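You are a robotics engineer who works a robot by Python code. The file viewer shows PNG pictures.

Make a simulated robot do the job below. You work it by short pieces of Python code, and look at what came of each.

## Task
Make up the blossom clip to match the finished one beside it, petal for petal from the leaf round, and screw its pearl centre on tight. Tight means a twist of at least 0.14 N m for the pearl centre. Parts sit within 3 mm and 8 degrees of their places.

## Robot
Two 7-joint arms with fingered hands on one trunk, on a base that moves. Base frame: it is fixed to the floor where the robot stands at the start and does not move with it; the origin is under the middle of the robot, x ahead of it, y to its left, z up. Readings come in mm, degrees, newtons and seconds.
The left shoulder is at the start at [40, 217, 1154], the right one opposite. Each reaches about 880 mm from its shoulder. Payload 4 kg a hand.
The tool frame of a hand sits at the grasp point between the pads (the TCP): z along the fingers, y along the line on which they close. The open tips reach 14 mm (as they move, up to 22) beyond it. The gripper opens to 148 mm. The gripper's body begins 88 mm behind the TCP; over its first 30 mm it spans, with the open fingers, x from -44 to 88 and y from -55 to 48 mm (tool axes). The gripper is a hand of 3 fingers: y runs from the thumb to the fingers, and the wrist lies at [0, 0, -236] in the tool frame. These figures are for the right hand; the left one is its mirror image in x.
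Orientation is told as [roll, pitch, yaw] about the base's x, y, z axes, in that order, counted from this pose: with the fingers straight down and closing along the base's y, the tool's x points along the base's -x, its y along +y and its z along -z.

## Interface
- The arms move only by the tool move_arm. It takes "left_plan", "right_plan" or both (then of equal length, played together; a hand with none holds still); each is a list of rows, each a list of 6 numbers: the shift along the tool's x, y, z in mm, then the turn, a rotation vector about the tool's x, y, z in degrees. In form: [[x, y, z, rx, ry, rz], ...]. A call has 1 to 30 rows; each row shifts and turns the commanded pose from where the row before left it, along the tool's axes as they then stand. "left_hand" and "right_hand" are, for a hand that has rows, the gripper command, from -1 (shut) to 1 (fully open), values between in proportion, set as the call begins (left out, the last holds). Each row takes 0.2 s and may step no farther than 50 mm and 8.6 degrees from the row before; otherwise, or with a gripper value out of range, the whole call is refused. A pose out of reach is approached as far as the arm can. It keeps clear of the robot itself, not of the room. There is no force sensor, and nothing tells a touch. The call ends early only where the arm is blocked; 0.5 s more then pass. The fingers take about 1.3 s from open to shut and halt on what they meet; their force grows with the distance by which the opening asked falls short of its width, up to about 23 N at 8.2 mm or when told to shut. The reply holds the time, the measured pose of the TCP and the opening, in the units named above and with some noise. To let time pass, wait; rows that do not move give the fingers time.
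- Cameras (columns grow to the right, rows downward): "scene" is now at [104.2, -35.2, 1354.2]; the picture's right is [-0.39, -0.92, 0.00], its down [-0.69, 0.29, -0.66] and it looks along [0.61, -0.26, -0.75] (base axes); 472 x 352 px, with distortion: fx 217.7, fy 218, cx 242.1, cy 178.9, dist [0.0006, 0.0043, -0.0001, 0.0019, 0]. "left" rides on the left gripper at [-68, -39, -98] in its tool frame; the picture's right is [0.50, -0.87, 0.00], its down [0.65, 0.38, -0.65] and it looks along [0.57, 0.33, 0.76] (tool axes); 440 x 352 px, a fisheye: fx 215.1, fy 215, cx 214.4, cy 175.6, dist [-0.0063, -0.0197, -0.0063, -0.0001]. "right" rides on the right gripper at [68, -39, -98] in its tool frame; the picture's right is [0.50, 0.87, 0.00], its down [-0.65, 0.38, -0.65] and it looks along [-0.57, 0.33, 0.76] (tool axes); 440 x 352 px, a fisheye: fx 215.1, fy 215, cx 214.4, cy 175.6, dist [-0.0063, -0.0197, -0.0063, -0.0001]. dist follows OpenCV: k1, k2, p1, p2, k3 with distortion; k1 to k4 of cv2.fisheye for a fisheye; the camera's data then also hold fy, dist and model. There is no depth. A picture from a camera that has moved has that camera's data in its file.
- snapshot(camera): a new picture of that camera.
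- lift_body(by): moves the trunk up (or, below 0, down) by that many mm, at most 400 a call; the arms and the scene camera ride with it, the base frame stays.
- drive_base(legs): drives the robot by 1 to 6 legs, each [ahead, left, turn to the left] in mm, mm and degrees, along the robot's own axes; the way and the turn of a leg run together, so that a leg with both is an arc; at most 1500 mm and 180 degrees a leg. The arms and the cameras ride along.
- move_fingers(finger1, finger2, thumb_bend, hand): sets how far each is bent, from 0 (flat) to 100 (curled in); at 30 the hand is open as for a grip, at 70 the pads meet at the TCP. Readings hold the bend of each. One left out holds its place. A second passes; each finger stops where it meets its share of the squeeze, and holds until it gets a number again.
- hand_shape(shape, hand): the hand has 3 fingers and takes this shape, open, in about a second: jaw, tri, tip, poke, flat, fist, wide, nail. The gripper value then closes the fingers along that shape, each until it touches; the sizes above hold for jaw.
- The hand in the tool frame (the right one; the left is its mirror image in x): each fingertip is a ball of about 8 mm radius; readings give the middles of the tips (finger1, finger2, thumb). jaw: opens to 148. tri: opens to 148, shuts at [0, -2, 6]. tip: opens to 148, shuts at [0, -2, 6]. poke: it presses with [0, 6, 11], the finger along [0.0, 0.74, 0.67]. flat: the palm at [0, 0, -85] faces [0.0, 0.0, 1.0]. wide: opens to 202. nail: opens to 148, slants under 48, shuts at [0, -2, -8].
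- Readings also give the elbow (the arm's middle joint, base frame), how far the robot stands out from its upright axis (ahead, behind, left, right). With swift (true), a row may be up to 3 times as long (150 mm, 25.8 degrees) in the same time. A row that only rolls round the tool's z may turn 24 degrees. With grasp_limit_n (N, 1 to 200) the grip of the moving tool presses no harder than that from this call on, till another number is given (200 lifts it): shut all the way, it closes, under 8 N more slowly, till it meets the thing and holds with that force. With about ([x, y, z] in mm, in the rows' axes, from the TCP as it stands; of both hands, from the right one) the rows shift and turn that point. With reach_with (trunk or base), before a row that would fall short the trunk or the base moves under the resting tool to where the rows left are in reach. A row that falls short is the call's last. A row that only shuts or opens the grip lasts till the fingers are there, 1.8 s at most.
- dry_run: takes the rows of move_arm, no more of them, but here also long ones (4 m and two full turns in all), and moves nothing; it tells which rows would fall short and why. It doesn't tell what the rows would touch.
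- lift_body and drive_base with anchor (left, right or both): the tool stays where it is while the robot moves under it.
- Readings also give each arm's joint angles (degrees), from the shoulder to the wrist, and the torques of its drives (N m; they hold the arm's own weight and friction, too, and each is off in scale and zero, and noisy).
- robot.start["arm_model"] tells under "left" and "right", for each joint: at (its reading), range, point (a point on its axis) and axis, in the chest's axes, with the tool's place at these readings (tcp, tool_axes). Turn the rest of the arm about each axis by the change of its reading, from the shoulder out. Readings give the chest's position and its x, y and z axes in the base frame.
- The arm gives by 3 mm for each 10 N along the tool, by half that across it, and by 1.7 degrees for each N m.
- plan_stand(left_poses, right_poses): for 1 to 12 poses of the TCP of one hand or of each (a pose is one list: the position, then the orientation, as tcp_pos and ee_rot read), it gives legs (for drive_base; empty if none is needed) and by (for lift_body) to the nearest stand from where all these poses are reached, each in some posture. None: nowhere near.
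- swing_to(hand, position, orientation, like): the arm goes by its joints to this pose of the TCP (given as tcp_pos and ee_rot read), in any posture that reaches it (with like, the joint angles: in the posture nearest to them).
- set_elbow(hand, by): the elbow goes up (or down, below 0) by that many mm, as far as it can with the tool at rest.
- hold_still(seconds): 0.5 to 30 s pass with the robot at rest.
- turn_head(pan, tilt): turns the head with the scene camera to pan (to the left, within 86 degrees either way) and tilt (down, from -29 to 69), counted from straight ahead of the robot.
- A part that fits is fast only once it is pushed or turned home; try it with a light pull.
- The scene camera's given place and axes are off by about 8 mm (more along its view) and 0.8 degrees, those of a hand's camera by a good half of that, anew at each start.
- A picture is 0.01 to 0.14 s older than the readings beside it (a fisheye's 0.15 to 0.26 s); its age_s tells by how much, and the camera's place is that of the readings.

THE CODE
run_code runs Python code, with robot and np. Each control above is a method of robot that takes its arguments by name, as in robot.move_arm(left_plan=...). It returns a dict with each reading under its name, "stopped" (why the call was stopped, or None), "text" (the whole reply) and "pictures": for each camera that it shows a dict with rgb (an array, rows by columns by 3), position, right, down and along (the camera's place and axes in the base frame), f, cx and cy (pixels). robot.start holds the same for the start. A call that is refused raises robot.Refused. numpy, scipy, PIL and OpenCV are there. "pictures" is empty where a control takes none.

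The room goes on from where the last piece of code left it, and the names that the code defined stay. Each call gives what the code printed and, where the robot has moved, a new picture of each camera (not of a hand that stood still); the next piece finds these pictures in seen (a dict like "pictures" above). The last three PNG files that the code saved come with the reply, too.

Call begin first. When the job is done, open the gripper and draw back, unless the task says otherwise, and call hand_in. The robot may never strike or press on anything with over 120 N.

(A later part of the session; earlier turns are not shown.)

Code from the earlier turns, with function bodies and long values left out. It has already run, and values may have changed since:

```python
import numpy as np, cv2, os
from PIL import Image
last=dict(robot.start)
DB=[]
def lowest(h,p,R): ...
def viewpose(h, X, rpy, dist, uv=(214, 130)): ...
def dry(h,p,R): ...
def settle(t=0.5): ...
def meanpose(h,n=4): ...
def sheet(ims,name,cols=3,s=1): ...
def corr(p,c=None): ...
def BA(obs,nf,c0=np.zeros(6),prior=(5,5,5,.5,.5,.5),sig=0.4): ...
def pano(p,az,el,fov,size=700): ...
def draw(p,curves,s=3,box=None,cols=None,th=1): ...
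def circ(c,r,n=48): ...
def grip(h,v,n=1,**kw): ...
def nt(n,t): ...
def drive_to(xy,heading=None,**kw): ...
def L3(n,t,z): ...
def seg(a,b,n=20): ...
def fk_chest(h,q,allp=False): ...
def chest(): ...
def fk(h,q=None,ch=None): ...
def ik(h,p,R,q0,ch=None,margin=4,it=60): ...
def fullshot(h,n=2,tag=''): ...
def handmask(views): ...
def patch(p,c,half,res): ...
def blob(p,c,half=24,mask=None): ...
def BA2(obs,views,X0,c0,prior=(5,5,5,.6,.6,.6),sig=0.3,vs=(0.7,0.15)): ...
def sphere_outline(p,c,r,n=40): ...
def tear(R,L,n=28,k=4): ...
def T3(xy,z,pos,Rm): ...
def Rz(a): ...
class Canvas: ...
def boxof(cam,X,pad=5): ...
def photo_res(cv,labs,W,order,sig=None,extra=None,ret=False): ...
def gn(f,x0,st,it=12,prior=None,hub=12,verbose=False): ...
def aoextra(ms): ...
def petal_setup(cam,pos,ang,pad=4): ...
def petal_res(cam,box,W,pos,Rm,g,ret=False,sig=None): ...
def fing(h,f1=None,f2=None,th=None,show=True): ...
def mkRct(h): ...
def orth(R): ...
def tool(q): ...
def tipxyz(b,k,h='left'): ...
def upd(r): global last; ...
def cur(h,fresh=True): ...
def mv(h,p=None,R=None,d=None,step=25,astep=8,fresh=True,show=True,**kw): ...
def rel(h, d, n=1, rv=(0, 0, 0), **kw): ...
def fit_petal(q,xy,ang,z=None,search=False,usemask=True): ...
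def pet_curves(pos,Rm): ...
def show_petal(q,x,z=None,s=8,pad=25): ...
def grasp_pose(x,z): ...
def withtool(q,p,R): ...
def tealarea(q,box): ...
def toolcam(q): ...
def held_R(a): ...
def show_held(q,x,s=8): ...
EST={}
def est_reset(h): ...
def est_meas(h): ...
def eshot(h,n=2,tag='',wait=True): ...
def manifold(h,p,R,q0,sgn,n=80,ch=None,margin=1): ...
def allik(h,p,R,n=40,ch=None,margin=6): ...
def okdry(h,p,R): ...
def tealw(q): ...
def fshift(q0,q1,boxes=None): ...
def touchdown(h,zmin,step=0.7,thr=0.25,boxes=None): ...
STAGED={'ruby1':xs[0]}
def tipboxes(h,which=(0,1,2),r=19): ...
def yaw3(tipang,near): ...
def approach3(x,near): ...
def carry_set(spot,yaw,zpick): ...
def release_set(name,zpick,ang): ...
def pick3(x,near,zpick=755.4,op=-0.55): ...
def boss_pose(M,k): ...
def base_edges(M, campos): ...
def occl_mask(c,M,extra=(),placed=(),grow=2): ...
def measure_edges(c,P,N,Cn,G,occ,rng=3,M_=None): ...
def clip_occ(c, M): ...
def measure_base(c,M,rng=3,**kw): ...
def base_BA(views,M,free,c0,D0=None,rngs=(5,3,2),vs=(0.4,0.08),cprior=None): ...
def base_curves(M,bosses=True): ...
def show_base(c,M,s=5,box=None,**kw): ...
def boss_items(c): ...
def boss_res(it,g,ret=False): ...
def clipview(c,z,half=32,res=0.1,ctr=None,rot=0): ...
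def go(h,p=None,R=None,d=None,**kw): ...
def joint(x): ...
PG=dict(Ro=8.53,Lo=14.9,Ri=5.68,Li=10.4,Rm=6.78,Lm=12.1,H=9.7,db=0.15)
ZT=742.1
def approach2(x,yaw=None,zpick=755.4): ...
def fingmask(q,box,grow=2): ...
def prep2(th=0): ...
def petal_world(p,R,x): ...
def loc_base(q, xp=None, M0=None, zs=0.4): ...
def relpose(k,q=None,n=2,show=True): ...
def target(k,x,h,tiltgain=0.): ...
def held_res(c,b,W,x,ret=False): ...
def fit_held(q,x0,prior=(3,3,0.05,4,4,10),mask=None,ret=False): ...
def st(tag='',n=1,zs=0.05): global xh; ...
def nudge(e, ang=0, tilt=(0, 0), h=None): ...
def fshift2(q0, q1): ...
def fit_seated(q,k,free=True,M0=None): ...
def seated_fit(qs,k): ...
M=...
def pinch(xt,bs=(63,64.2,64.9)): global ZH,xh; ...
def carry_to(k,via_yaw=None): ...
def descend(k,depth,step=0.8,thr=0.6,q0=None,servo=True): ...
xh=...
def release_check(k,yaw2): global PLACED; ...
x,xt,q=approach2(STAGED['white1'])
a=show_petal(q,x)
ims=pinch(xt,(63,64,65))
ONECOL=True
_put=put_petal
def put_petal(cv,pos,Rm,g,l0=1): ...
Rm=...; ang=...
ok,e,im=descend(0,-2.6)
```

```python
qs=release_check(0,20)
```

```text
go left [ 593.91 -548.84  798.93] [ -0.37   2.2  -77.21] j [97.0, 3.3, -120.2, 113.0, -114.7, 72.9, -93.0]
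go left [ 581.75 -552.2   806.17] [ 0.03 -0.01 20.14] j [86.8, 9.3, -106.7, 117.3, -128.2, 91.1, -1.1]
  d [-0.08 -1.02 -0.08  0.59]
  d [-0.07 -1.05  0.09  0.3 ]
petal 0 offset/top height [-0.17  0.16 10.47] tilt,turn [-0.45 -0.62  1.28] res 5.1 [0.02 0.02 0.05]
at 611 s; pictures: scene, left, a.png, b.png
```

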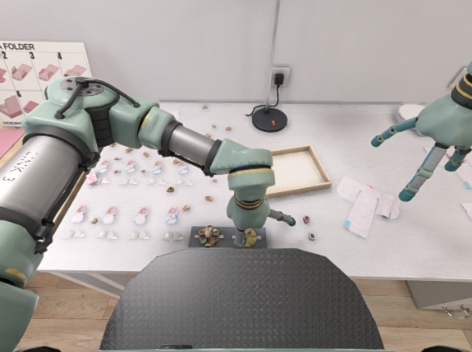

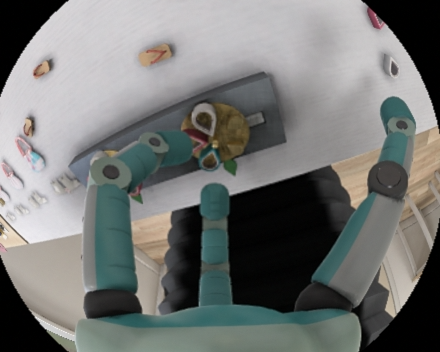

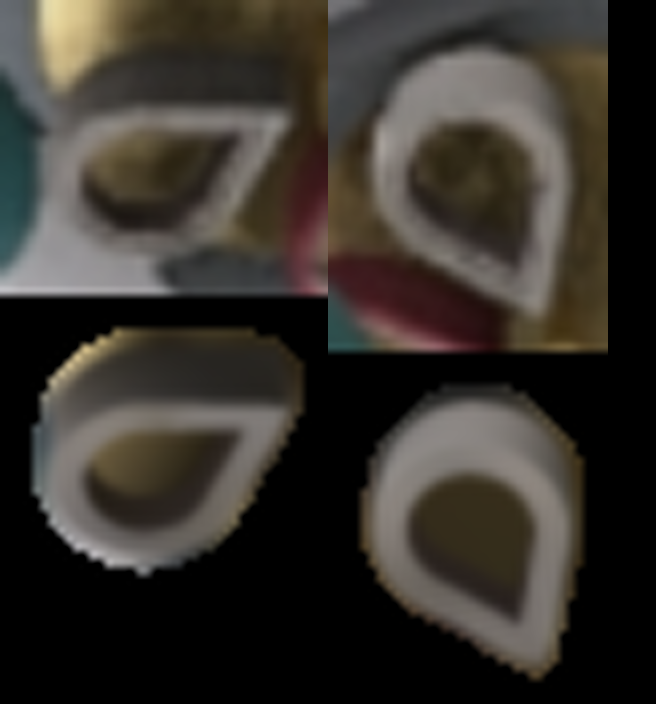

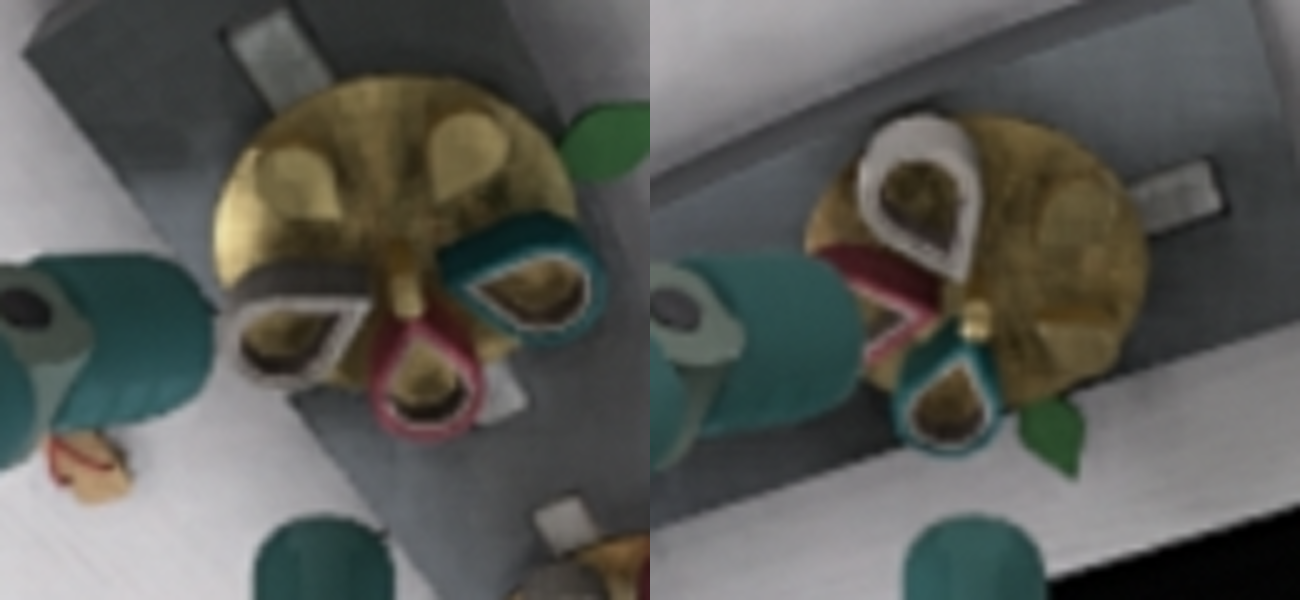

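```python
M['cy']+=0.9; M['th']+=0.3
go('left',d=[0,0,25]); go('left',[630,-720,820],[0,0,119])
prep2(0); YG=6.7
x,xt,q=approach2(STAGED['white2'])
a=show_petal(q,x); Image.fromarray(a).save('a.png')
assert abs(xt[0])<1.2 and 5.8<xt[1]<8.2
ims=pinch(xt,(63,64,65)); sheet(ims,'b.png',4)
```

```text
go left [ 581.82 -551.89  830.56] [ 0.05 -0.02 20.06] j [89.3, 9.5, -104.7, 118.6, -125.6, 92.5, -1.7]
go left [ 629.51 -719.94  820.48] [  0.01   0.01 118.87] j [75.3, -15.6, -91.3, 86.0, -140.9, 111.7, 79.7]
{'finger1': 59.5, 'finger2': 59.5} [59.0, 59.0, 0.0] [[-24.2, 14.2, 5.5], [23.5, 14.7, 5.2], [0.9, -112.1, -14.9]] 114.9
go left [ 636.86 -725.    784.69] [  0.05  -0.11 118.8 ] j [71.9, -16.8, -93.6, 80.8, -142.0, 108.0, 78.3]
[ 631.2  -726.62   29.78] 5.5688243987499595
go left [ 636.93 -723.06  761.85] [  0.15   0.09 119.76] j [69.3, -16.2, -94.7, 79.6, -143.2, 105.7, 79.0]
[ 630.71 -727.     28.68] 9.250657090451122
go left [ 636.72 -723.71  755.61] [  0.01   0.1  118.78] j [68.8, -16.4, -95.4, 79.3, -143.5, 105.0, 78.6]
[ 631.47 -726.87   27.54] 11.648408881856515
in tool [0.23 6.12 3.81]
63 z 755.6 [[-18.3, 9.9, 5.1], [18.2, 10.4, 5.1]] [  0.31   6.14   3.83   0.9    0.27 -89.55] 3.6
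64 z 755.6 [[-17.4, 9.2, 4.2], [16.8, 9.3, 5.3]] [ -0.66   5.76   3.81  -0.1    1.51 -89.37] 3.5
65 z 755.6 [[-15.8, 8.6, 3.8], [13.8, 8.5, 3.9]] [  0.21   5.18   3.82   1.65  -1.02 -92.29] 4.1
lift z 765.5 [[-15.8, 8.6, 3.8], [13.8, 8.5, 3.9]] [  0.28   5.23   3.78   2.71  -0.59 -93.84] 3.5
at 629 s; pictures: scene, left, a.png, b.png
```

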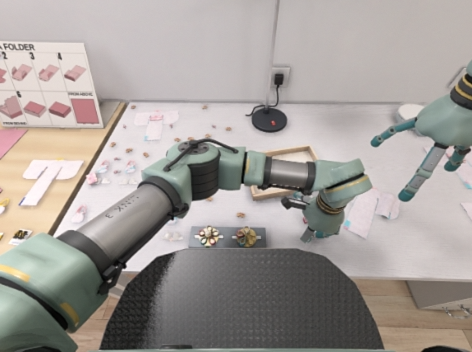

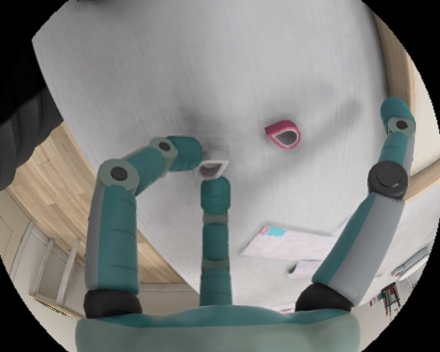

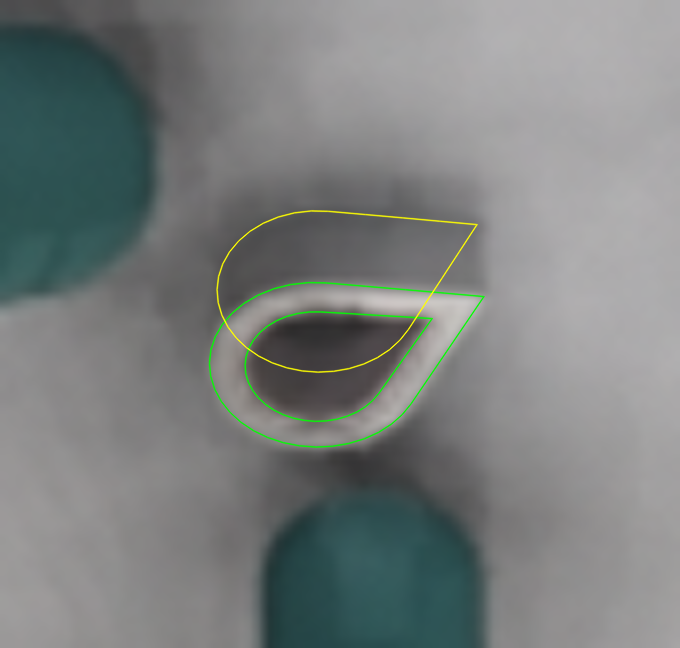

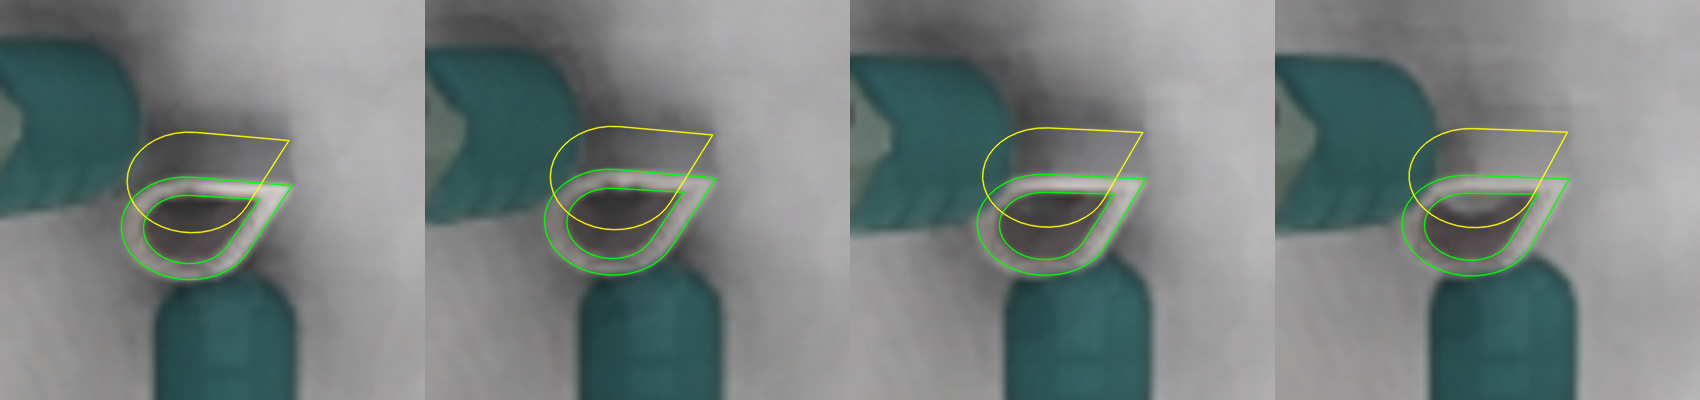

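```python
go('left',d=[0,0,755.0-EST['left'][0][2]],step=3); st('down')
for b in (63.5,61): fing('left',b,b,show=False); st(b)
go('left',d=[0,0,35],step=8)
upd(robot.hand_shape(shape='jaw',hand='left')); prep2(0); YG=7.0
q=eshot('left'); x,r=fit_petal(q,x[:2],x[2]); print(x,r)
x,xt,q=approach2(x)
assert abs(xt[0])<1.2 and 5.8<xt[1]<8.2
ims=pinch(xt,(63,64,65)); sheet(ims,'b.png',4)
```

```text
go left [ 636.63 -724.02  755.07] [ -0.09   0.15 118.83] j [68.8, -16.5, -95.5, 79.1, -143.5, 104.8, 78.7]
down z 755.1 [[-15.8, 8.6, 3.8], [13.8, 8.5, 3.9]] [  0.21   5.22   3.78   2.88  -0.81 -93.74] 3.8
63.5 z 755.1 [[-18.4, 9.5, 4.8], [17.8, 10.2, 6.0]] [ -0.56   5.76   3.77  -1.46   2.28 -90.87] 3.3
61 z 755.1 [[-21.1, 11.9, 6.0], [20.8, 12.3, 6.5]] [ -0.52   5.8    3.81  -1.18   2.57 -91.33] 3.3
go left [ 636.44 -723.85  789.84] [ -0.05   0.17 118.86] j [72.6, -16.3, -93.6, 82.0, -141.4, 107.8, 79.1]
{'finger1': 59.5, 'finger2': 59.5} [59.0, 59.0, 0.0] [[-25.4, 13.8, 5.1], [24.4, 14.6, 6.0], [0.5, -111.4, -13.8]] 114.7
[ 631.13 -725.96   29.31] 7.093126392432359
go left [ 637.45 -722.35  785.14] [ -0.08  -0.25 119.33] j [72.3, -16.5, -94.0, 81.2, -141.5, 107.7, 79.1]
[ 631.65 -725.79   29.47] 5.601558673966648
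go left [ 637.83 -722.34  762.34] [  0.06  -0.01 119.37] j [69.8, -16.3, -95.2, 79.6, -142.5, 105.3, 79.1]
[ 631.19 -725.87   30.67] 7.997074006076986
go left [ 637.08 -722.43  755.53] [ -0.18  -0.02 120.65] j [69.0, -16.4, -95.7, 79.2, -143.4, 104.9, 80.5]
[ 631.31 -726.07   30.27] 13.543580084672154
in tool [0.18 6.83 3.71]
63 z 755.5 [[-18.1, 9.9, 6.4], [18.5, 10.1, 5.8]] [  0.39   6.73   3.69   0.65   0.27 -91.76] 4.3
64 z 755.5 [[-16.8, 9.3, 6.0], [16.8, 8.9, 6.1]] [ -0.59   6.35   3.67   1.14  -0.43 -91.13] 3.9
65 z 755.5 [[-15.9, 8.5, 4.5], [14.0, 7.4, 4.5]] [ -0.8    5.39   3.67   2.51   2.5  -95.36] 4.1
lift z 765.4 [[-15.9, 8.5, 4.5], [14.0, 7.4, 4.5]] [ -0.72   5.41   3.68   0.4    1.64 -94.8 ] 3.8
at 650 s; pictures: scene, b.png
```

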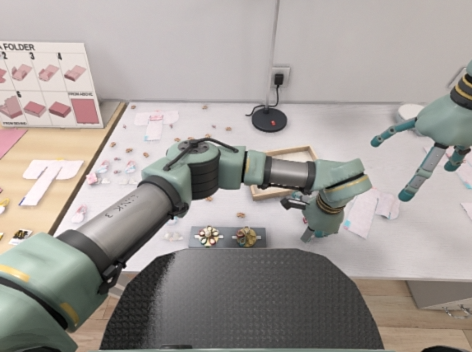

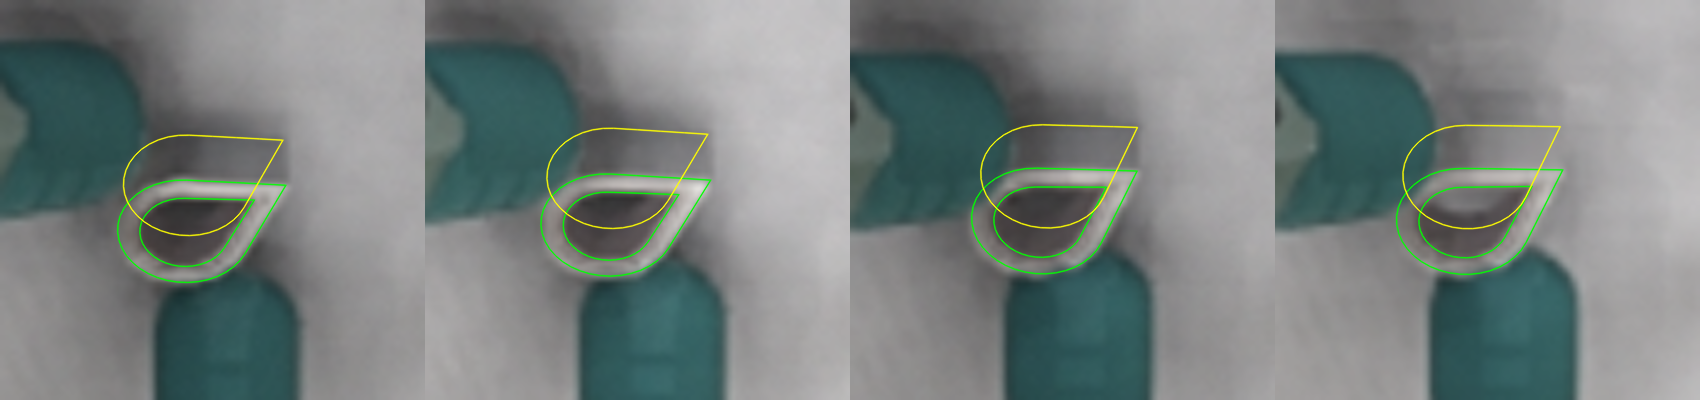

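```python
ZH-=0.25
e,ang,Rm,im=carry_to(4,via_yaw=-10)
nudge(e,ang*0.6,np.degrees(Rm[:2,2])*0.3,h=3.2)
e,ang,Rm,im=relpose(4,n=3)
nudge(e*0.9,ang*0.5,h=1.5)
e,ang,Rm,im=relpose(4,n=3)
Image.fromarray(im).save('a.png')
```

```text
go left [ 637.23 -722.11  820.02] [ -0.29  -0.04 120.69] j [75.4, -16.2, -91.0, 83.9, -141.1, 111.7, 80.1]
go left [ 613.91 -643.95  821.53] [ -0.1    0.15 -10.13] j [90.4, -5.6, -106.4, 101.3, -118.5, 87.6, -32.8]
go left [ 588.43 -563.61  825.39] [  -0.09   -0.24 -153.66] j [104.4, 1.2, -121.5, 115.7, -107.3, 65.4, -165.4]
high z 825.4 [[-15.9, 8.5, 4.5], [14.0, 7.4, 4.5]] [ -1.06   5.12   3.43  -1.     3.25 -94.03] 4.8
go left [ 589.65 -565.72  796.37] [   0.22   -0.08 -153.05] j [101.0, 0.1, -123.8, 114.2, -111.4, 63.8, -162.4]
hold z 796.4 [[-15.9, 8.5, 4.5], [14.0, 7.4, 4.5]] [ -0.75   5.34   3.46   1.93   2.17 -97.76] 6.0
  base d [ 0.26 -0.31 -0.17 -0.03] sd [0.08 0.05 0.19 0.1 ] [36 17 12 21] res 0.13 pad 0.15 | err [ 0.59 -1.01 17.01] ang 3.7 tilt [-1.09 -2.47]
hold z 786.2 [[-15.9, 8.5, 4.5], [14.0, 7.4, 4.5]] [ -0.78   5.25   3.45   0.02   2.9  -95.62] 4.6
  base d [ 0.07 -0.41 -1.    0.03] sd [0.09 0.05 0.23 0.1 ] [31 16 12 24] res 0.13 pad 0.20 | err [-0.19 -0.3   6.12] ang -2.3 tilt [-1.95  0.56]
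hold z 783.2 [[-15.9, 8.5, 4.5], [14.0, 7.4, 4.5]] [ -0.92   5.17   3.46  -0.44   1.61 -94.43] 4.2
  base d [-0.26 -0.77 -0.44 -0.05] sd [0.09 0.05 0.21 0.1 ] [32 16 12 24] res 0.13 pad 0.11 | err [-0.77 -0.41  3.68] ang -2.1 tilt [-0.45  1.38]
hold z 781.4 [[-15.9, 8.5, 4.5], [14.0, 7.4, 4.5]] [ -0.88   5.24   3.45  -0.23   1.55 -94.62] 4.2
  base d [-0.04 -0.38 -0.29 -0.11] sd [0.09 0.05 0.21 0.09] [29 16 12 24] res 0.12 pad 0.23 | err [0.38 0.15 2.05] ang -0.8 tilt [-0.25  1.24]
at 666 s; pictures: scene, left, a.png
```

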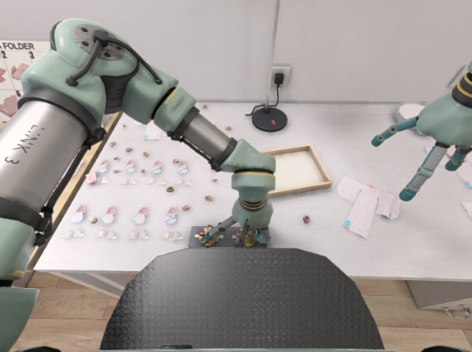

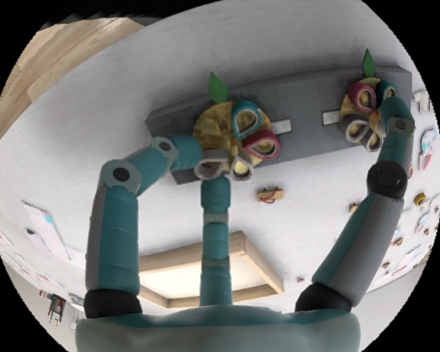

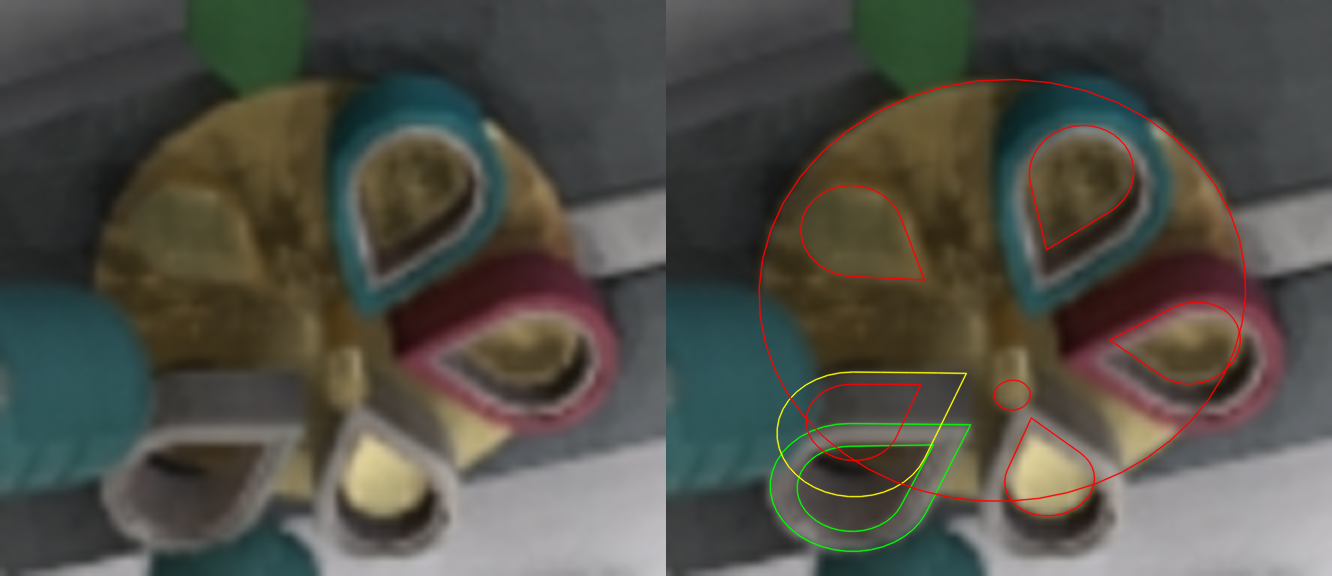

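```python
nudge(e*0.7,0,h=e[2]*0.7-0.6)
e,ang,Rm,im=relpose(4,n=3)
if np.hypot(*e[:2])>0.3: nudge(e*0.7); e,ang,Rm,im=relpose(4,n=3)
def descend(k,depth,step=0.8,thr=0.6,q0=None,servo=True):
    q0=q0 or DB[-1]; x0=xh[0].copy()
    while True:
        go('left',d=[0,0,-step],show=False)
        e,ang,Rm,im=relpose(k,n=2); s=fshift2(q0,DB[-1]); print('    shift',s,last['left_joint torques'])
        if np.abs(s).max()>thr or np.hypot(*(xh[0][:2]-x0[:2]))>0.9: return False,e,im
        if e[2]<depth: return True,e,im
        if servo and e[2]>0.4 and np.hypot(*e[:2])>0.35: nudge(e*0.55)
ok,e,im=descend(4,-2.4); print(ok); Image.fromarray(im).save('a.png')
```

```text
hold z 781.0 [[-15.9, 8.5, 4.5], [14.0, 7.4, 4.5]] [ -0.89   5.25   3.44  -0.54   1.55 -94.37] 4.1
  base d [ 0.06 -0.07 -0.1  -0.09] sd [0.07 0.05 0.16 0.09] [30 16 12 26] res 0.11 pad 0.12 | err [0.35 0.19 1.77] ang -1.1 tilt [-0.35  1.54]
hold z 781.0 [[-15.9, 8.5, 4.5], [14.0, 7.4, 4.5]] [ -0.89   5.21   3.46  -1.23   1.46 -93.72] 4.2
  base d [ 0.18  0.1  -0.17 -0.08] sd [0.08 0.05 0.18 0.09] [31 16 12 26] res 0.13 pad 0.22 | err [0.39 0.14 1.73] ang -1.8 tilt [-0.55  2.2 ]
hold z 780.2 [[-15.9, 8.5, 4.5], [14.0, 7.4, 4.5]] [ -0.97   5.19   3.43  -1.39   0.51 -93.21] 4.1
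  base d [ 0.15  0.08 -0.41 -0.11] sd [0.08 0.05 0.2  0.09] [31 16 12 26] res 0.14 pad 0.17 | err [0.17 0.21 0.72] ang -2.3 tilt [0.24 2.8 ]
    shift [ 0.02  0.01 -0.  ] [12.76, -2.13, 7.84, -2.14, 0.09, 0.17, -0.1]
hold z 779.3 [[-15.9, 8.5, 4.5], [14.0, 7.4, 4.5]] [ -0.87   5.14   3.44  -2.66   2.05 -94.63] 3.0
  base d [-0.87 -0.19 -0.44 -0.23] sd [0.09 0.06 0.23 0.1 ] [26 16 12 25] res 0.13 pad 0.18 | err [-0.36  0.18 -0.18] ang -0.7 tilt [-1.74  3.26]
    shift [-0.02 -0.03 -0.01] [13.1, -0.88, 7.85, -2.87, 0.11, 0.15, -0.12]
hold z 778.6 [[-15.9, 8.5, 4.5], [14.0, 7.4, 4.5]] [ -0.82   5.15   3.47  -2.77   1.85 -94.56] 3.0
  base d [-0.74 -0.37 -0.   -0.22] sd [0.07 0.05 0.14 0.09] [29 16 12 25] res 0.12 pad 0.12 | err [-0.22  0.12 -0.47] ang -0.8 tilt [-1.61  3.43]
    shift [0.04 0.04 0.04] [12.82, -1.16, 8.1, -1.85, 0.04, 0.11, -0.21]
hold z 777.7 [[-15.9, 8.5, 4.5], [14.0, 7.4, 4.5]] [ -0.95   5.27   3.44  -4.79   2.55 -94.01] 2.9
  base d [-0.59 -0.21 -0.3  -0.26] sd [0.09 0.06 0.21 0.1 ] [27 16 12 25] res 0.14 pad 0.22 | err [ 0.08 -0.2  -1.59] ang -1.3 tilt [-3.11  4.91]
    shift [ 0.04  0.1  -0.  ] [12.86, -1.79, 7.63, -2.32, 0.07, 0.27, -0.19]
hold z 776.9 [[-15.9, 8.5, 4.5], [14.0, 7.4, 4.5]] [ -0.89   5.29   3.47  -3.     1.14 -92.79] 3.2
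  base d [-0.39 -0.87 -0.61 -0.3 ] sd [0.09 0.05 0.22 0.1 ] [30 16 12 24] res 0.15 pad 0.14 | err [-0.   -0.66 -2.74] ang -2.5 tilt [-1.06  3.94]
    shift [0.04 0.16 0.02] [13.42, -0.58, 7.69, -1.82, 0.13, 0.3, -0.1]
True
at 672 s; pictures: scene, left, a.png
```

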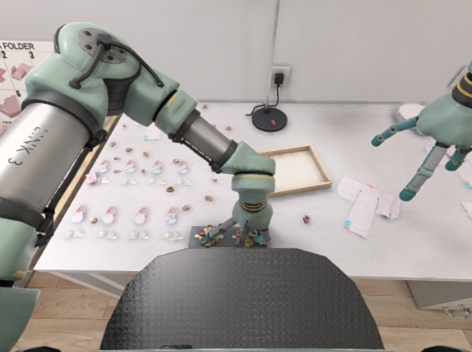

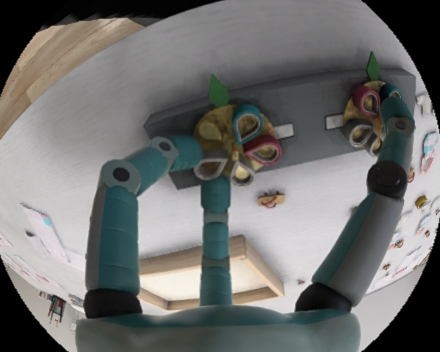

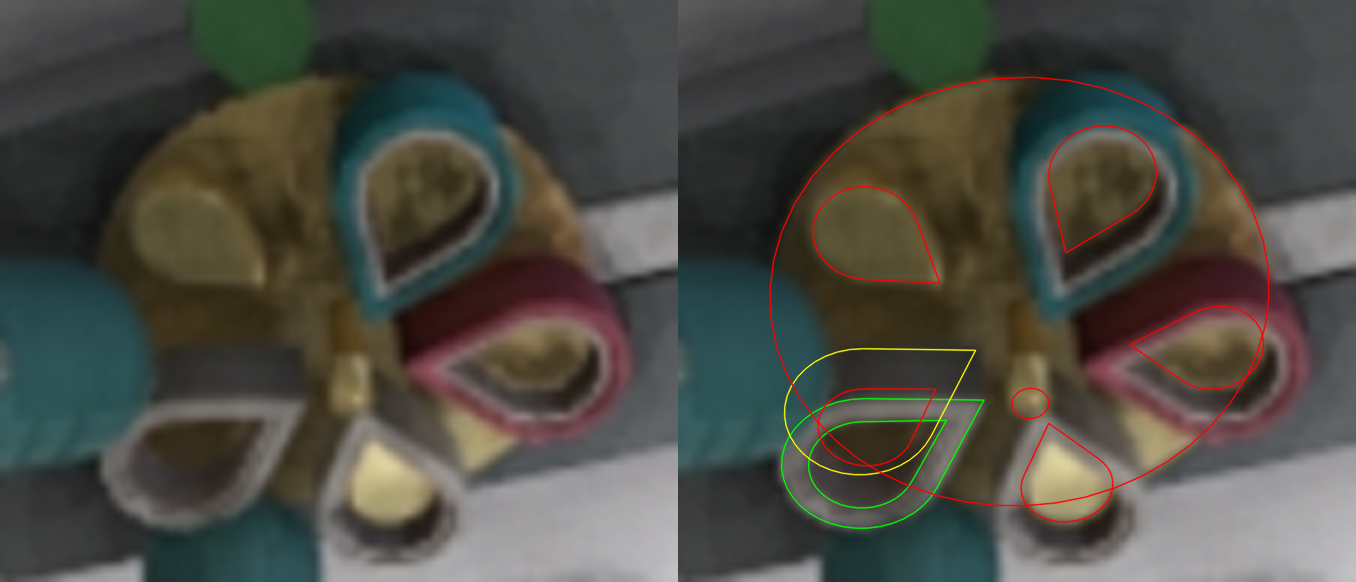

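```python
go('left',d=[0,0,-0.5],show=False)
qs=release_check(4,-50)
```

```text
go left [ 589.89 -563.41  798.55] [   0.99   -1.88 -154.59] j [100.9, 1.6, -123.6, 114.0, -109.2, 62.5, -166.2]
go left [ 580.64 -552.95  804.1 ] [  0.02  -0.11 -49.69] j [92.2, 7.4, -112.7, 117.7, -122.7, 81.9, -65.6]
  d [-0.31 -0.38 -0.11 -0.2 ]
  d [ 0.11 -0.27  0.4  -0.11]
petal 4 offset/top height [-0.08 -0.01 10.36] tilt,turn [ 0.61 -1.24 -0.19] res 6.3 [0.03 0.04 0.07]
at 680 s; pictures: scene, left, a.png, b.png
```

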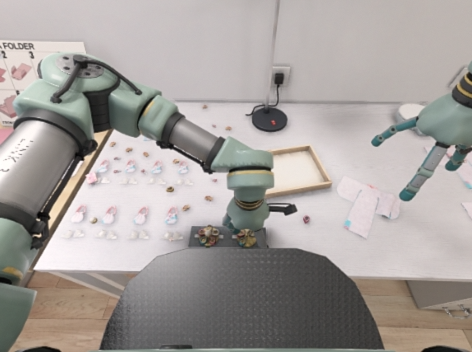

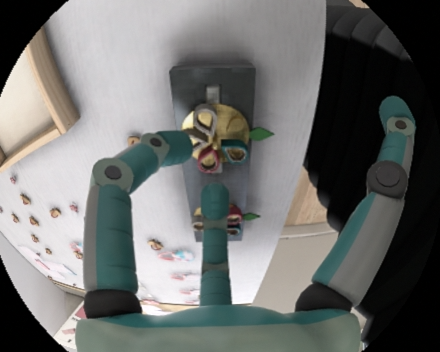

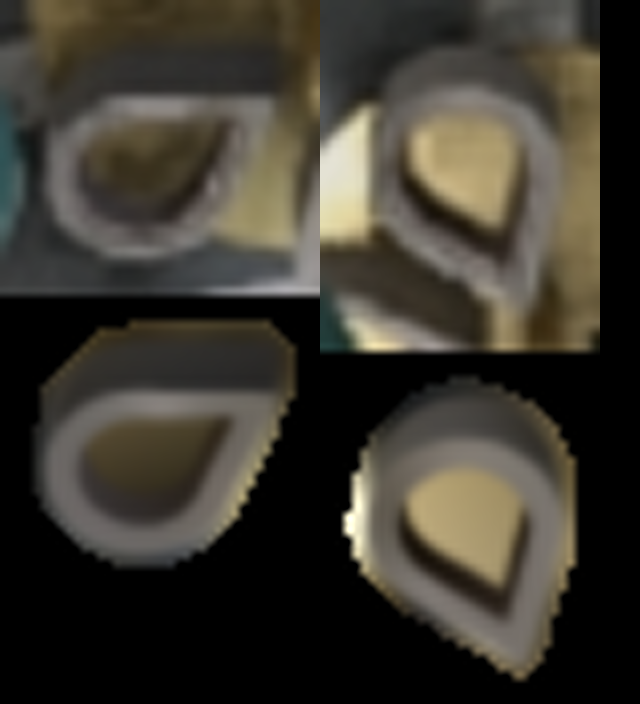

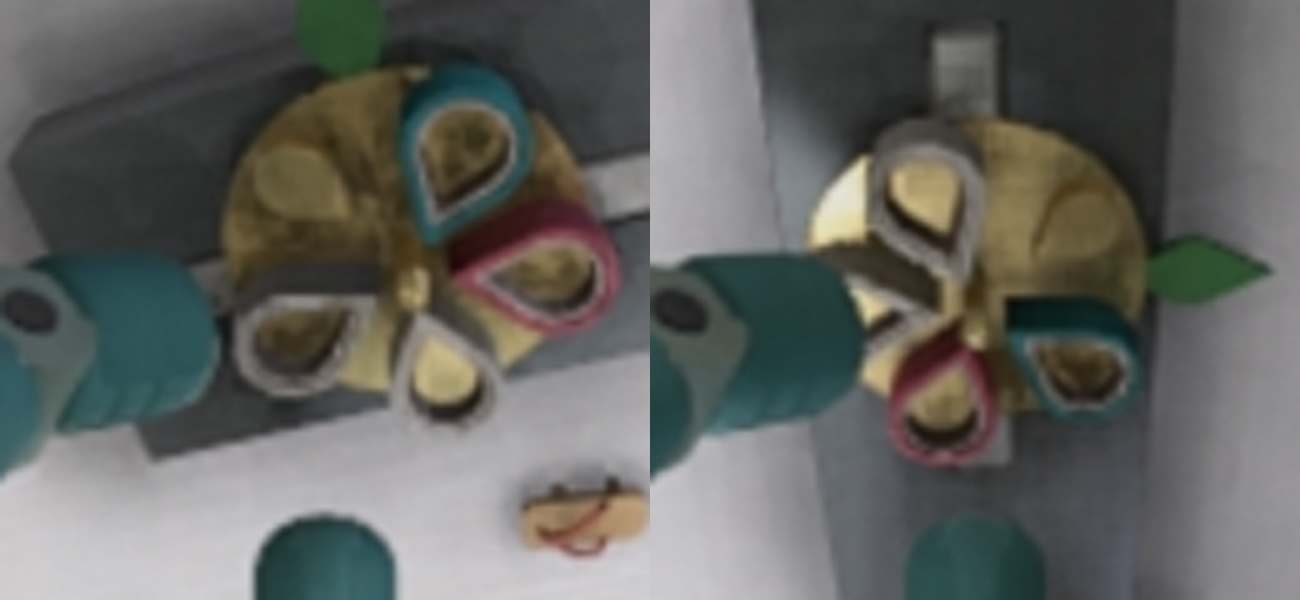

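```python
ONECOL=False
M['cy']+=0.25; M['th']-=0.15
go('left',d=[0,0,25]); go('left',[675,-705,820],[0,0,-96])
upd(robot.hand_shape(shape='jaw',hand='left')); prep2(0); YG=6.7
x,xt,q=approach2(STAGED['ruby1'])
assert abs(xt[0])<1.2 and 5.7<xt[1]<7.8
ims=pinch(xt,(63,64,65)); sheet(ims,'b.png',4)
```

```text
go left [ 580.31 -552.27  829.56] [  0.1   -0.16 -49.65] j [93.5, 8.1, -110.3, 118.8, -121.5, 84.1, -66.9]
go left [ 674.1  -705.85  820.53] [  0.01   0.23 -96.16] j [93.3, -18.7, -112.3, 77.0, -104.7, 80.8, -130.0]
{'finger1': 59.5, 'finger2': 59.5} [59.0, 59.0, 1.0] [[-24.6, 13.2, 6.1], [24.8, 14.1, 5.5], [-0.1, -111.6, -14.4]] 114.8
go left [ 677.33 -708.83  784.64] [  0.07  -0.02 -96.  ] j [89.0, -19.8, -114.8, 73.6, -106.1, 78.1, -130.0]
[ 683.28 -709.41  174.5 ] 7.6591599885228545
go left [ 676.6  -708.33  762.14] [  0.01   0.05 -95.52] j [86.4, -20.2, -116.5, 71.7, -107.0, 76.5, -129.6]
[ 683.   -709.55  174.34] 11.303442466310655
go left [ 676.69 -708.91  755.79] [  0.06  -0.03 -95.57] j [85.6, -20.6, -116.9, 70.8, -107.2, 76.2, -129.7]
[ 682.34 -709.48  174.24] 14.115946549851438
in tool [-0.01  5.67  4.  ]
Traceback (most recent call last):
  File "code88", line 7, in <module>
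    assert abs(xt[0])<1.2 and 5.7<xt[1]<7.8
           ^^^^^^^^^^^^^^^^^^^^^^^^^^^^^^^^
AssertionError
at 692 s; pictures: scene, left
```

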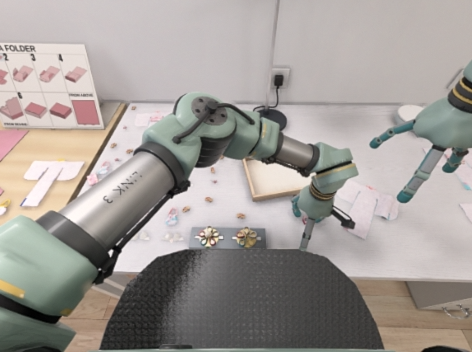

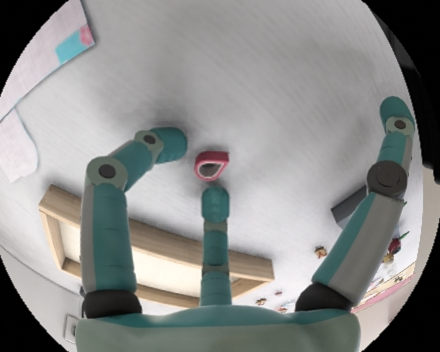

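```python
go('left',d=EST['left'][1]@np.array([0,-1.2,0.2]))
q=eshot('left'); x,r=fit_petal(q,x[:2],x[2]); p,R,_=EST['left']; xt=R.T@(np.r_[x[:2],ZT+PG['H']]-p); print(xt)
assert abs(xt[0])<1.2 and 6<xt[1]<7.8
ims=pinch(xt,(63,64,65)); sheet(ims,'b.png',4)
```

```text
go left [ 675.56 -708.77  755.63] [  0.17  -0.07 -95.51] j [85.6, -20.5, -117.0, 71.3, -107.4, 76.0, -129.2]
[0.73 8.14 3.85]
Traceback (most recent call last):
  File "code89", line 4, in <module>
    assert abs(xt[0])<1.2 and 6<xt[1]<7.8
           ^^^^^^^^^^^^^^^^^^^^^^^^^^^^^^
AssertionError
at 693 s; pictures: scene
```

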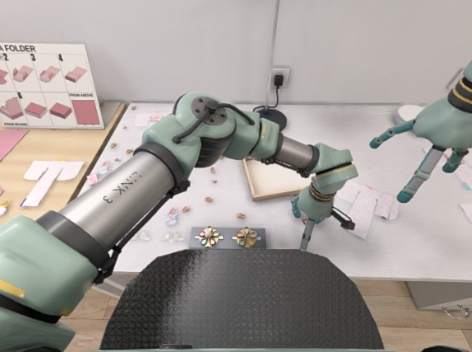

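```python
for it in range(4):
    go('left',d=EST['left'][1]@np.array([0.3*xt[0],0.5*(xt[1]-6.8),0]))
    q=eshot('left'); x,r=fit_petal(q,x[:2],x[2]); p,R,_=EST['left']; xt=R.T@(np.r_[x[:2],ZT+PG['H']]-p); print(xt,q['fk'][0])
    if abs(xt[0])<1 and 6<xt[1]<7.4: break
assert abs(xt[0])<1.2 and 5.7<xt[1]<7.8
ims=pinch(xt,(63,64,65)); sheet(ims,'b.png',4)
```

```text
go left [ 676.44 -708.62  755.54] [  0.1   -0.01 -95.57] j [85.5, -20.5, -117.0, 71.0, -107.3, 76.0, -129.4]
[0.57 7.13 3.75] [ 673.8  -708.39  758.07]
63 z 755.5 [[-18.0, 11.2, 5.8], [19.3, 11.2, 6.4]] [ -1.34   5.43   3.73   0.25  -0.49 -95.17] 3.6
64 z 755.5 [[-16.3, 10.3, 6.0], [16.8, 9.9, 7.1]] [ -0.76   4.92   3.74  -0.    -0.21 -94.8 ] 3.7
65 z 755.5 [[-15.6, 8.4, 6.3], [13.8, 9.5, 5.7]] [ -0.59   4.16   3.71   0.1   -0.51 -93.4 ] 3.5
lift z 765.3 [[-13.3, 8.1, 4.6], [16.9, 8.5, 6.8]] [  1.61   3.45   3.72   0.32  -7.77 -93.21] 5.5
at 700 s; pictures: scene, left, b.png
```

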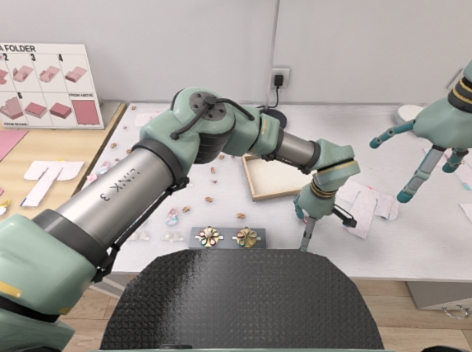

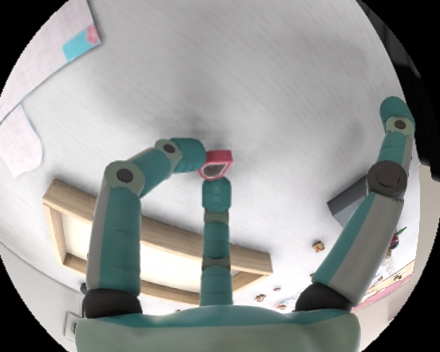

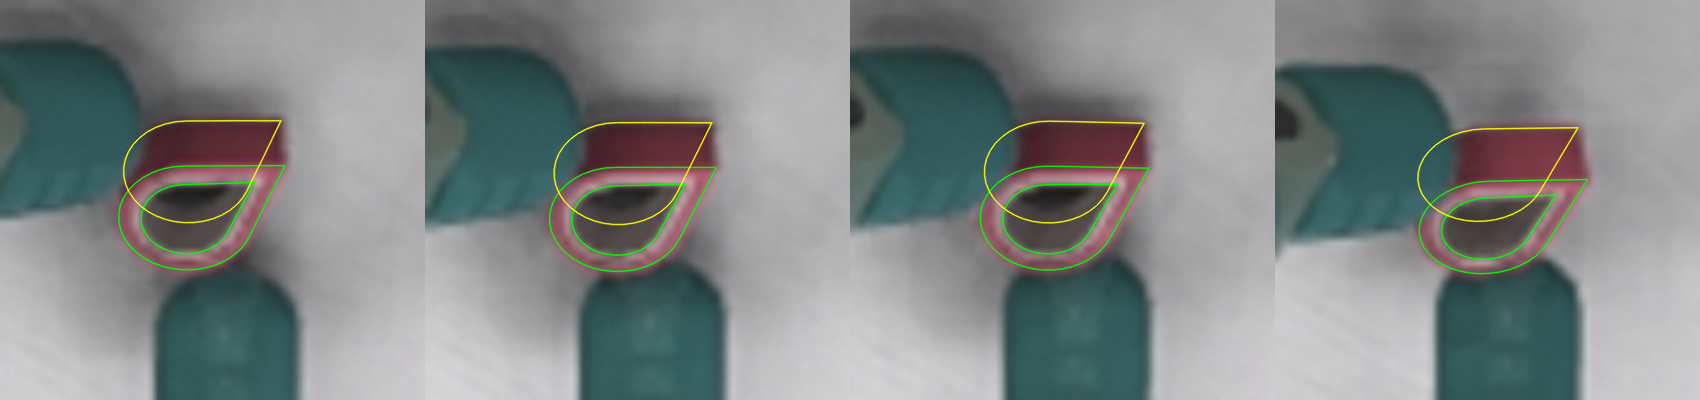

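```python
go('left',d=[0,0,756.2-EST['left'][0][2]],step=3); st('down')
for b in (63.5,61): fing('left',b,b,show=False); st(b)
go('left',d=[0,0,35],step=8)
upd(robot.hand_shape(shape='jaw',hand='left')); prep2(0); YG=7.2
q=eshot('left'); x,r=fit_petal(q,x[:2],x[2],search=1); print(x,r)
Image.fromarray(show_petal(q,x)).save('a.png')
assert r<9
x,xt,q=approach2(x,zpick=756.0)
```

```text
go left [ 676.57 -708.58  756.1 ] [  0.08  -0.04 -95.56] j [85.7, -20.5, -117.0, 71.1, -107.2, 76.0, -129.4]
down z 756.1 [[-13.3, 8.1, 4.6], [16.9, 8.5, 6.8]] [  1.57   3.51   3.77   0.28  -8.49 -91.98] 5.9
63.5 z 756.1 [[-17.8, 11.7, 7.2], [17.9, 9.6, 6.4]] [ -1.11   4.41   3.76   1.76  -0.08 -93.3 ] 3.4
61 z 756.1 [[-20.1, 11.6, 6.4], [21.7, 11.7, 5.7]] [ -1.12   4.47   3.78   1.59  -0.76 -92.63] 3.6
go left [ 676.69 -708.68  790.92] [  0.08  -0.04 -95.59] j [90.0, -19.7, -114.7, 74.2, -105.4, 78.2, -129.3]
{'finger1': 59.5, 'finger2': 59.5} [58.0, 59.0, 0.0] [[-24.8, 14.7, 6.5], [25.1, 14.0, 6.7], [-0.1, -111.5, -13.9]] 115.3
[ 681.16 -709.6   176.97] 7.542708496412649
go left [ 673.93 -709.24  784.84] [ -0.03  -0.   -93.01] j [89.3, -19.9, -115.0, 74.2, -106.0, 77.9, -126.3]
[ 681.11 -710.09  177.72] 7.064116758870691
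go left [ 673.93 -709.88  761.75] [ -0.11   0.02 -92.12] j [86.2, -20.2, -115.7, 72.1, -107.8, 77.7, -126.0]
[ 681.27 -710.52  177.23] 9.888486101947404
go left [ 674.09 -710.31  756.31] [ -0.16   0.08 -92.63] j [85.7, -20.5, -116.1, 71.4, -107.8, 77.4, -126.7]
[ 681.66 -710.22  178.31] 13.344224875438993
in tool [0.42 7.57 4.49]
at 715 s; pictures: scene, left, a.png
```

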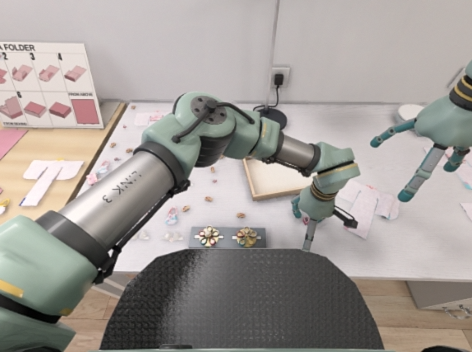

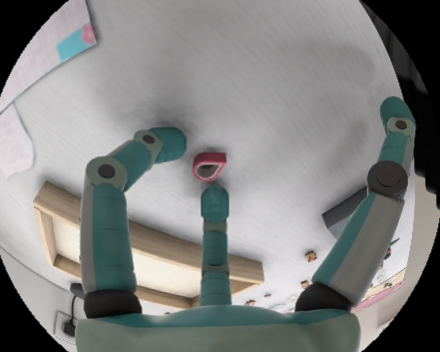

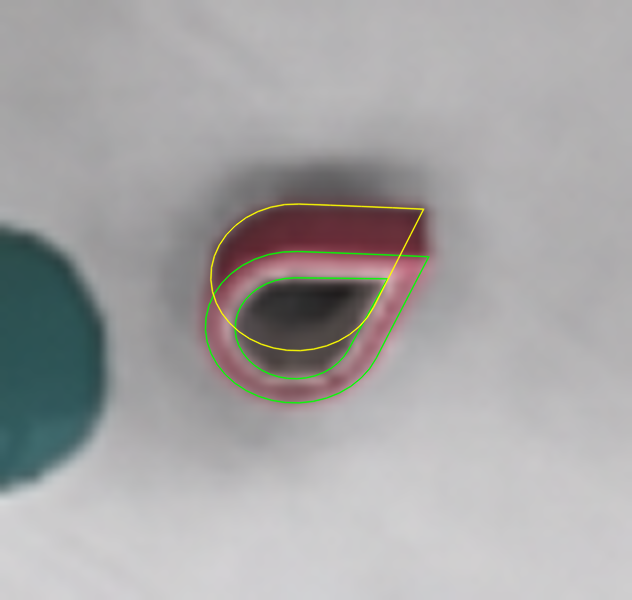

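```python
xt[2]=4.3
ims=pinch(xt,(63,64,65)); sheet(ims,'b.png',4)
```

```text
63 z 756.3 [[-18.3, 11.0, 7.1], [17.4, 10.8, 5.9]] [  0.22   7.39   4.31   0.49  -1.41 -89.61] 3.7
64 z 756.3 [[-16.3, 10.3, 5.6], [17.9, 9.7, 6.2]] [ -0.63   6.96   4.3   -0.57  -1.2  -90.18] 3.3
65 z 756.3 [[-14.5, 8.4, 6.2], [14.9, 8.2, 5.7]] [ -1.     5.79   4.32  -0.42  -0.9  -93.12] 3.6
lift z 766.2 [[-14.5, 8.4, 6.2], [14.9, 8.2, 5.7]] [ -1.01   5.78   4.32  -0.35  -0.5  -92.98] 4.1
at 721 s; pictures: scene, left, b.png
```

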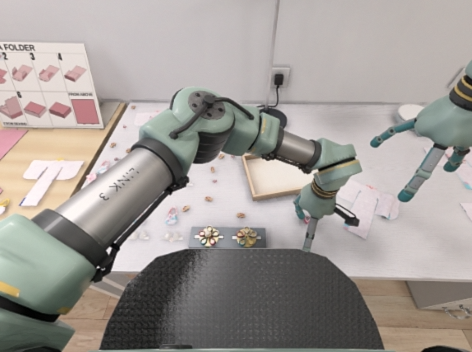

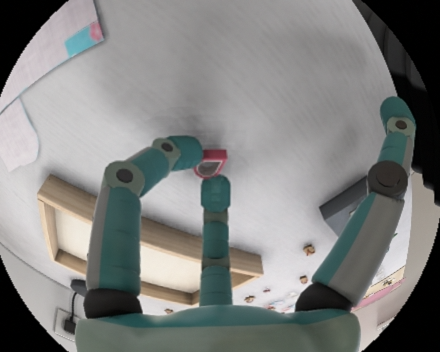

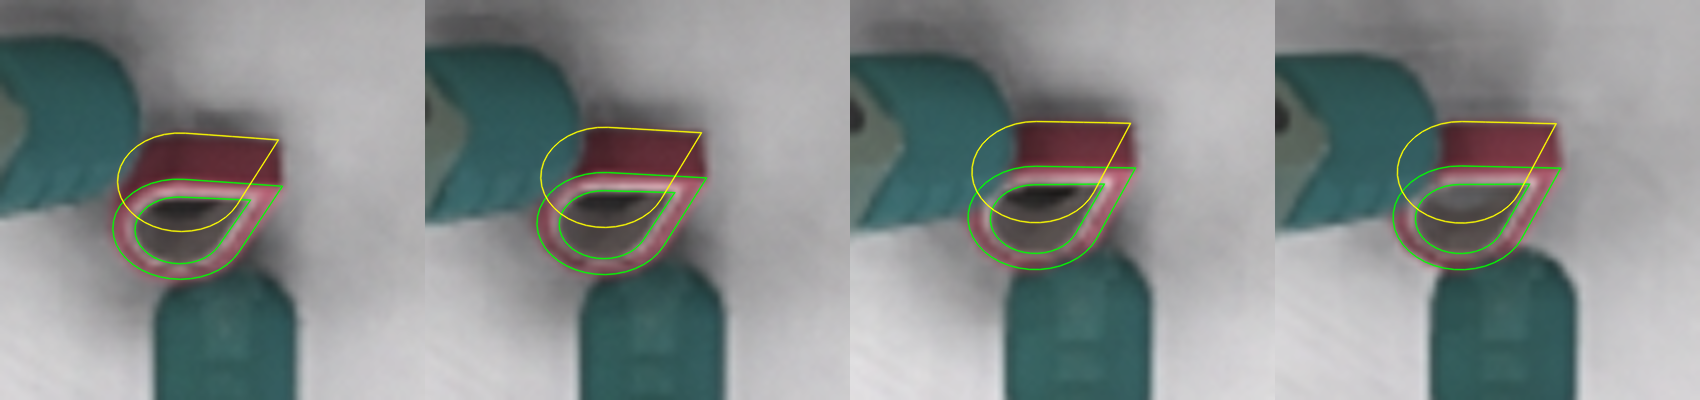

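```python
ZH=4.55
e,ang,Rm,im=carry_to(3,via_yaw=20)
nudge(e*0.85,ang*0.6,np.degrees(Rm[:2,2])*0.3,h=3.2)
e,ang,Rm,im=relpose(3,n=3)
nudge(e*0.7,ang*0.5,h=1.6)
e,ang,Rm,im=relpose(3,n=3)
Image.fromarray(im).save('a.png')
```

```text
go left [ 673.65 -709.47  821.61] [ -0.28   0.12 -92.6 ] j [93.5, -18.9, -111.7, 76.7, -104.4, 81.4, -126.8]
go left [ 622.88 -636.73  822.87] [-0.1  -0.02 19.86] j [85.9, -3.7, -103.1, 100.2, -124.5, 93.2, -7.3]
go left [ 570.88 -563.17  824.93] [  0.03  -0.01 135.9 ] j [71.6, 9.6, -88.2, 119.1, -148.1, 120.5, 98.4]
high z 824.9 [[-14.5, 8.4, 6.2], [14.9, 8.2, 5.7]] [ -0.82   5.86   4.56   0.26   0.63 -92.96] 4.5
go left [ 571.76 -564.02  797.35] [ -0.04  -0.09 135.83] j [71.2, 9.8, -93.0, 117.2, -147.0, 113.8, 101.4]
hold z 797.4 [[-14.5, 8.4, 6.2], [14.9, 8.2, 5.7]] [ -0.85   5.78   4.57   1.75  -0.27 -93.74] 3.5
  base d [ 0.38  0.42 -0.16  0.11] sd [0.07 0.08 0.19 0.11] [21 19 12 48] res 0.09 pad 0.30 | err [ 0.38  0.49 16.86] ang 0.5 tilt [-0.99 -1.53]
hold z 787.5 [[-14.5, 8.4, 6.2], [14.9, 8.2, 5.7]] [ -0.9    5.69   4.54   2.    -0.72 -93.61] 3.2
  base d [ 0.13 -0.22 -0.24 -0.21] sd [0.1  0.1  0.3  0.12] [20 17  7 46] res 0.11 pad 0.48 | err [-0.01 -0.55  7.05] ang 0.4 tilt [-0.35 -1.06]
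hold z 784.7 [[-14.5, 8.4, 6.2], [14.9, 8.2, 5.7]] [ -0.71   5.88   4.58   1.93   2.19 -94.41] 3.9
  base d [ 0.1  -0.54 -0.05 -0.27] sd [0.08 0.08 0.2  0.11] [19 16  6 49] res 0.12 pad 0.37 | err [ 0.45 -1.27  4.44] ang 1.1 tilt [-2.39  1.19]
hold z 783.3 [[-14.5, 8.4, 6.2], [14.9, 8.2, 5.7]] [ -0.87   5.76   4.54   0.14  -0.29 -92.87] 3.5
  base d [ 0.38  0.28 -0.1  -0.06] sd [0.08 0.09 0.23 0.12] [18 16  5 47] res 0.15 pad 0.28 | err [0.1  0.61 3.01] ang -1.3 tilt [0.62 0.93]
at 735 s; pictures: scene, left, a.png
```

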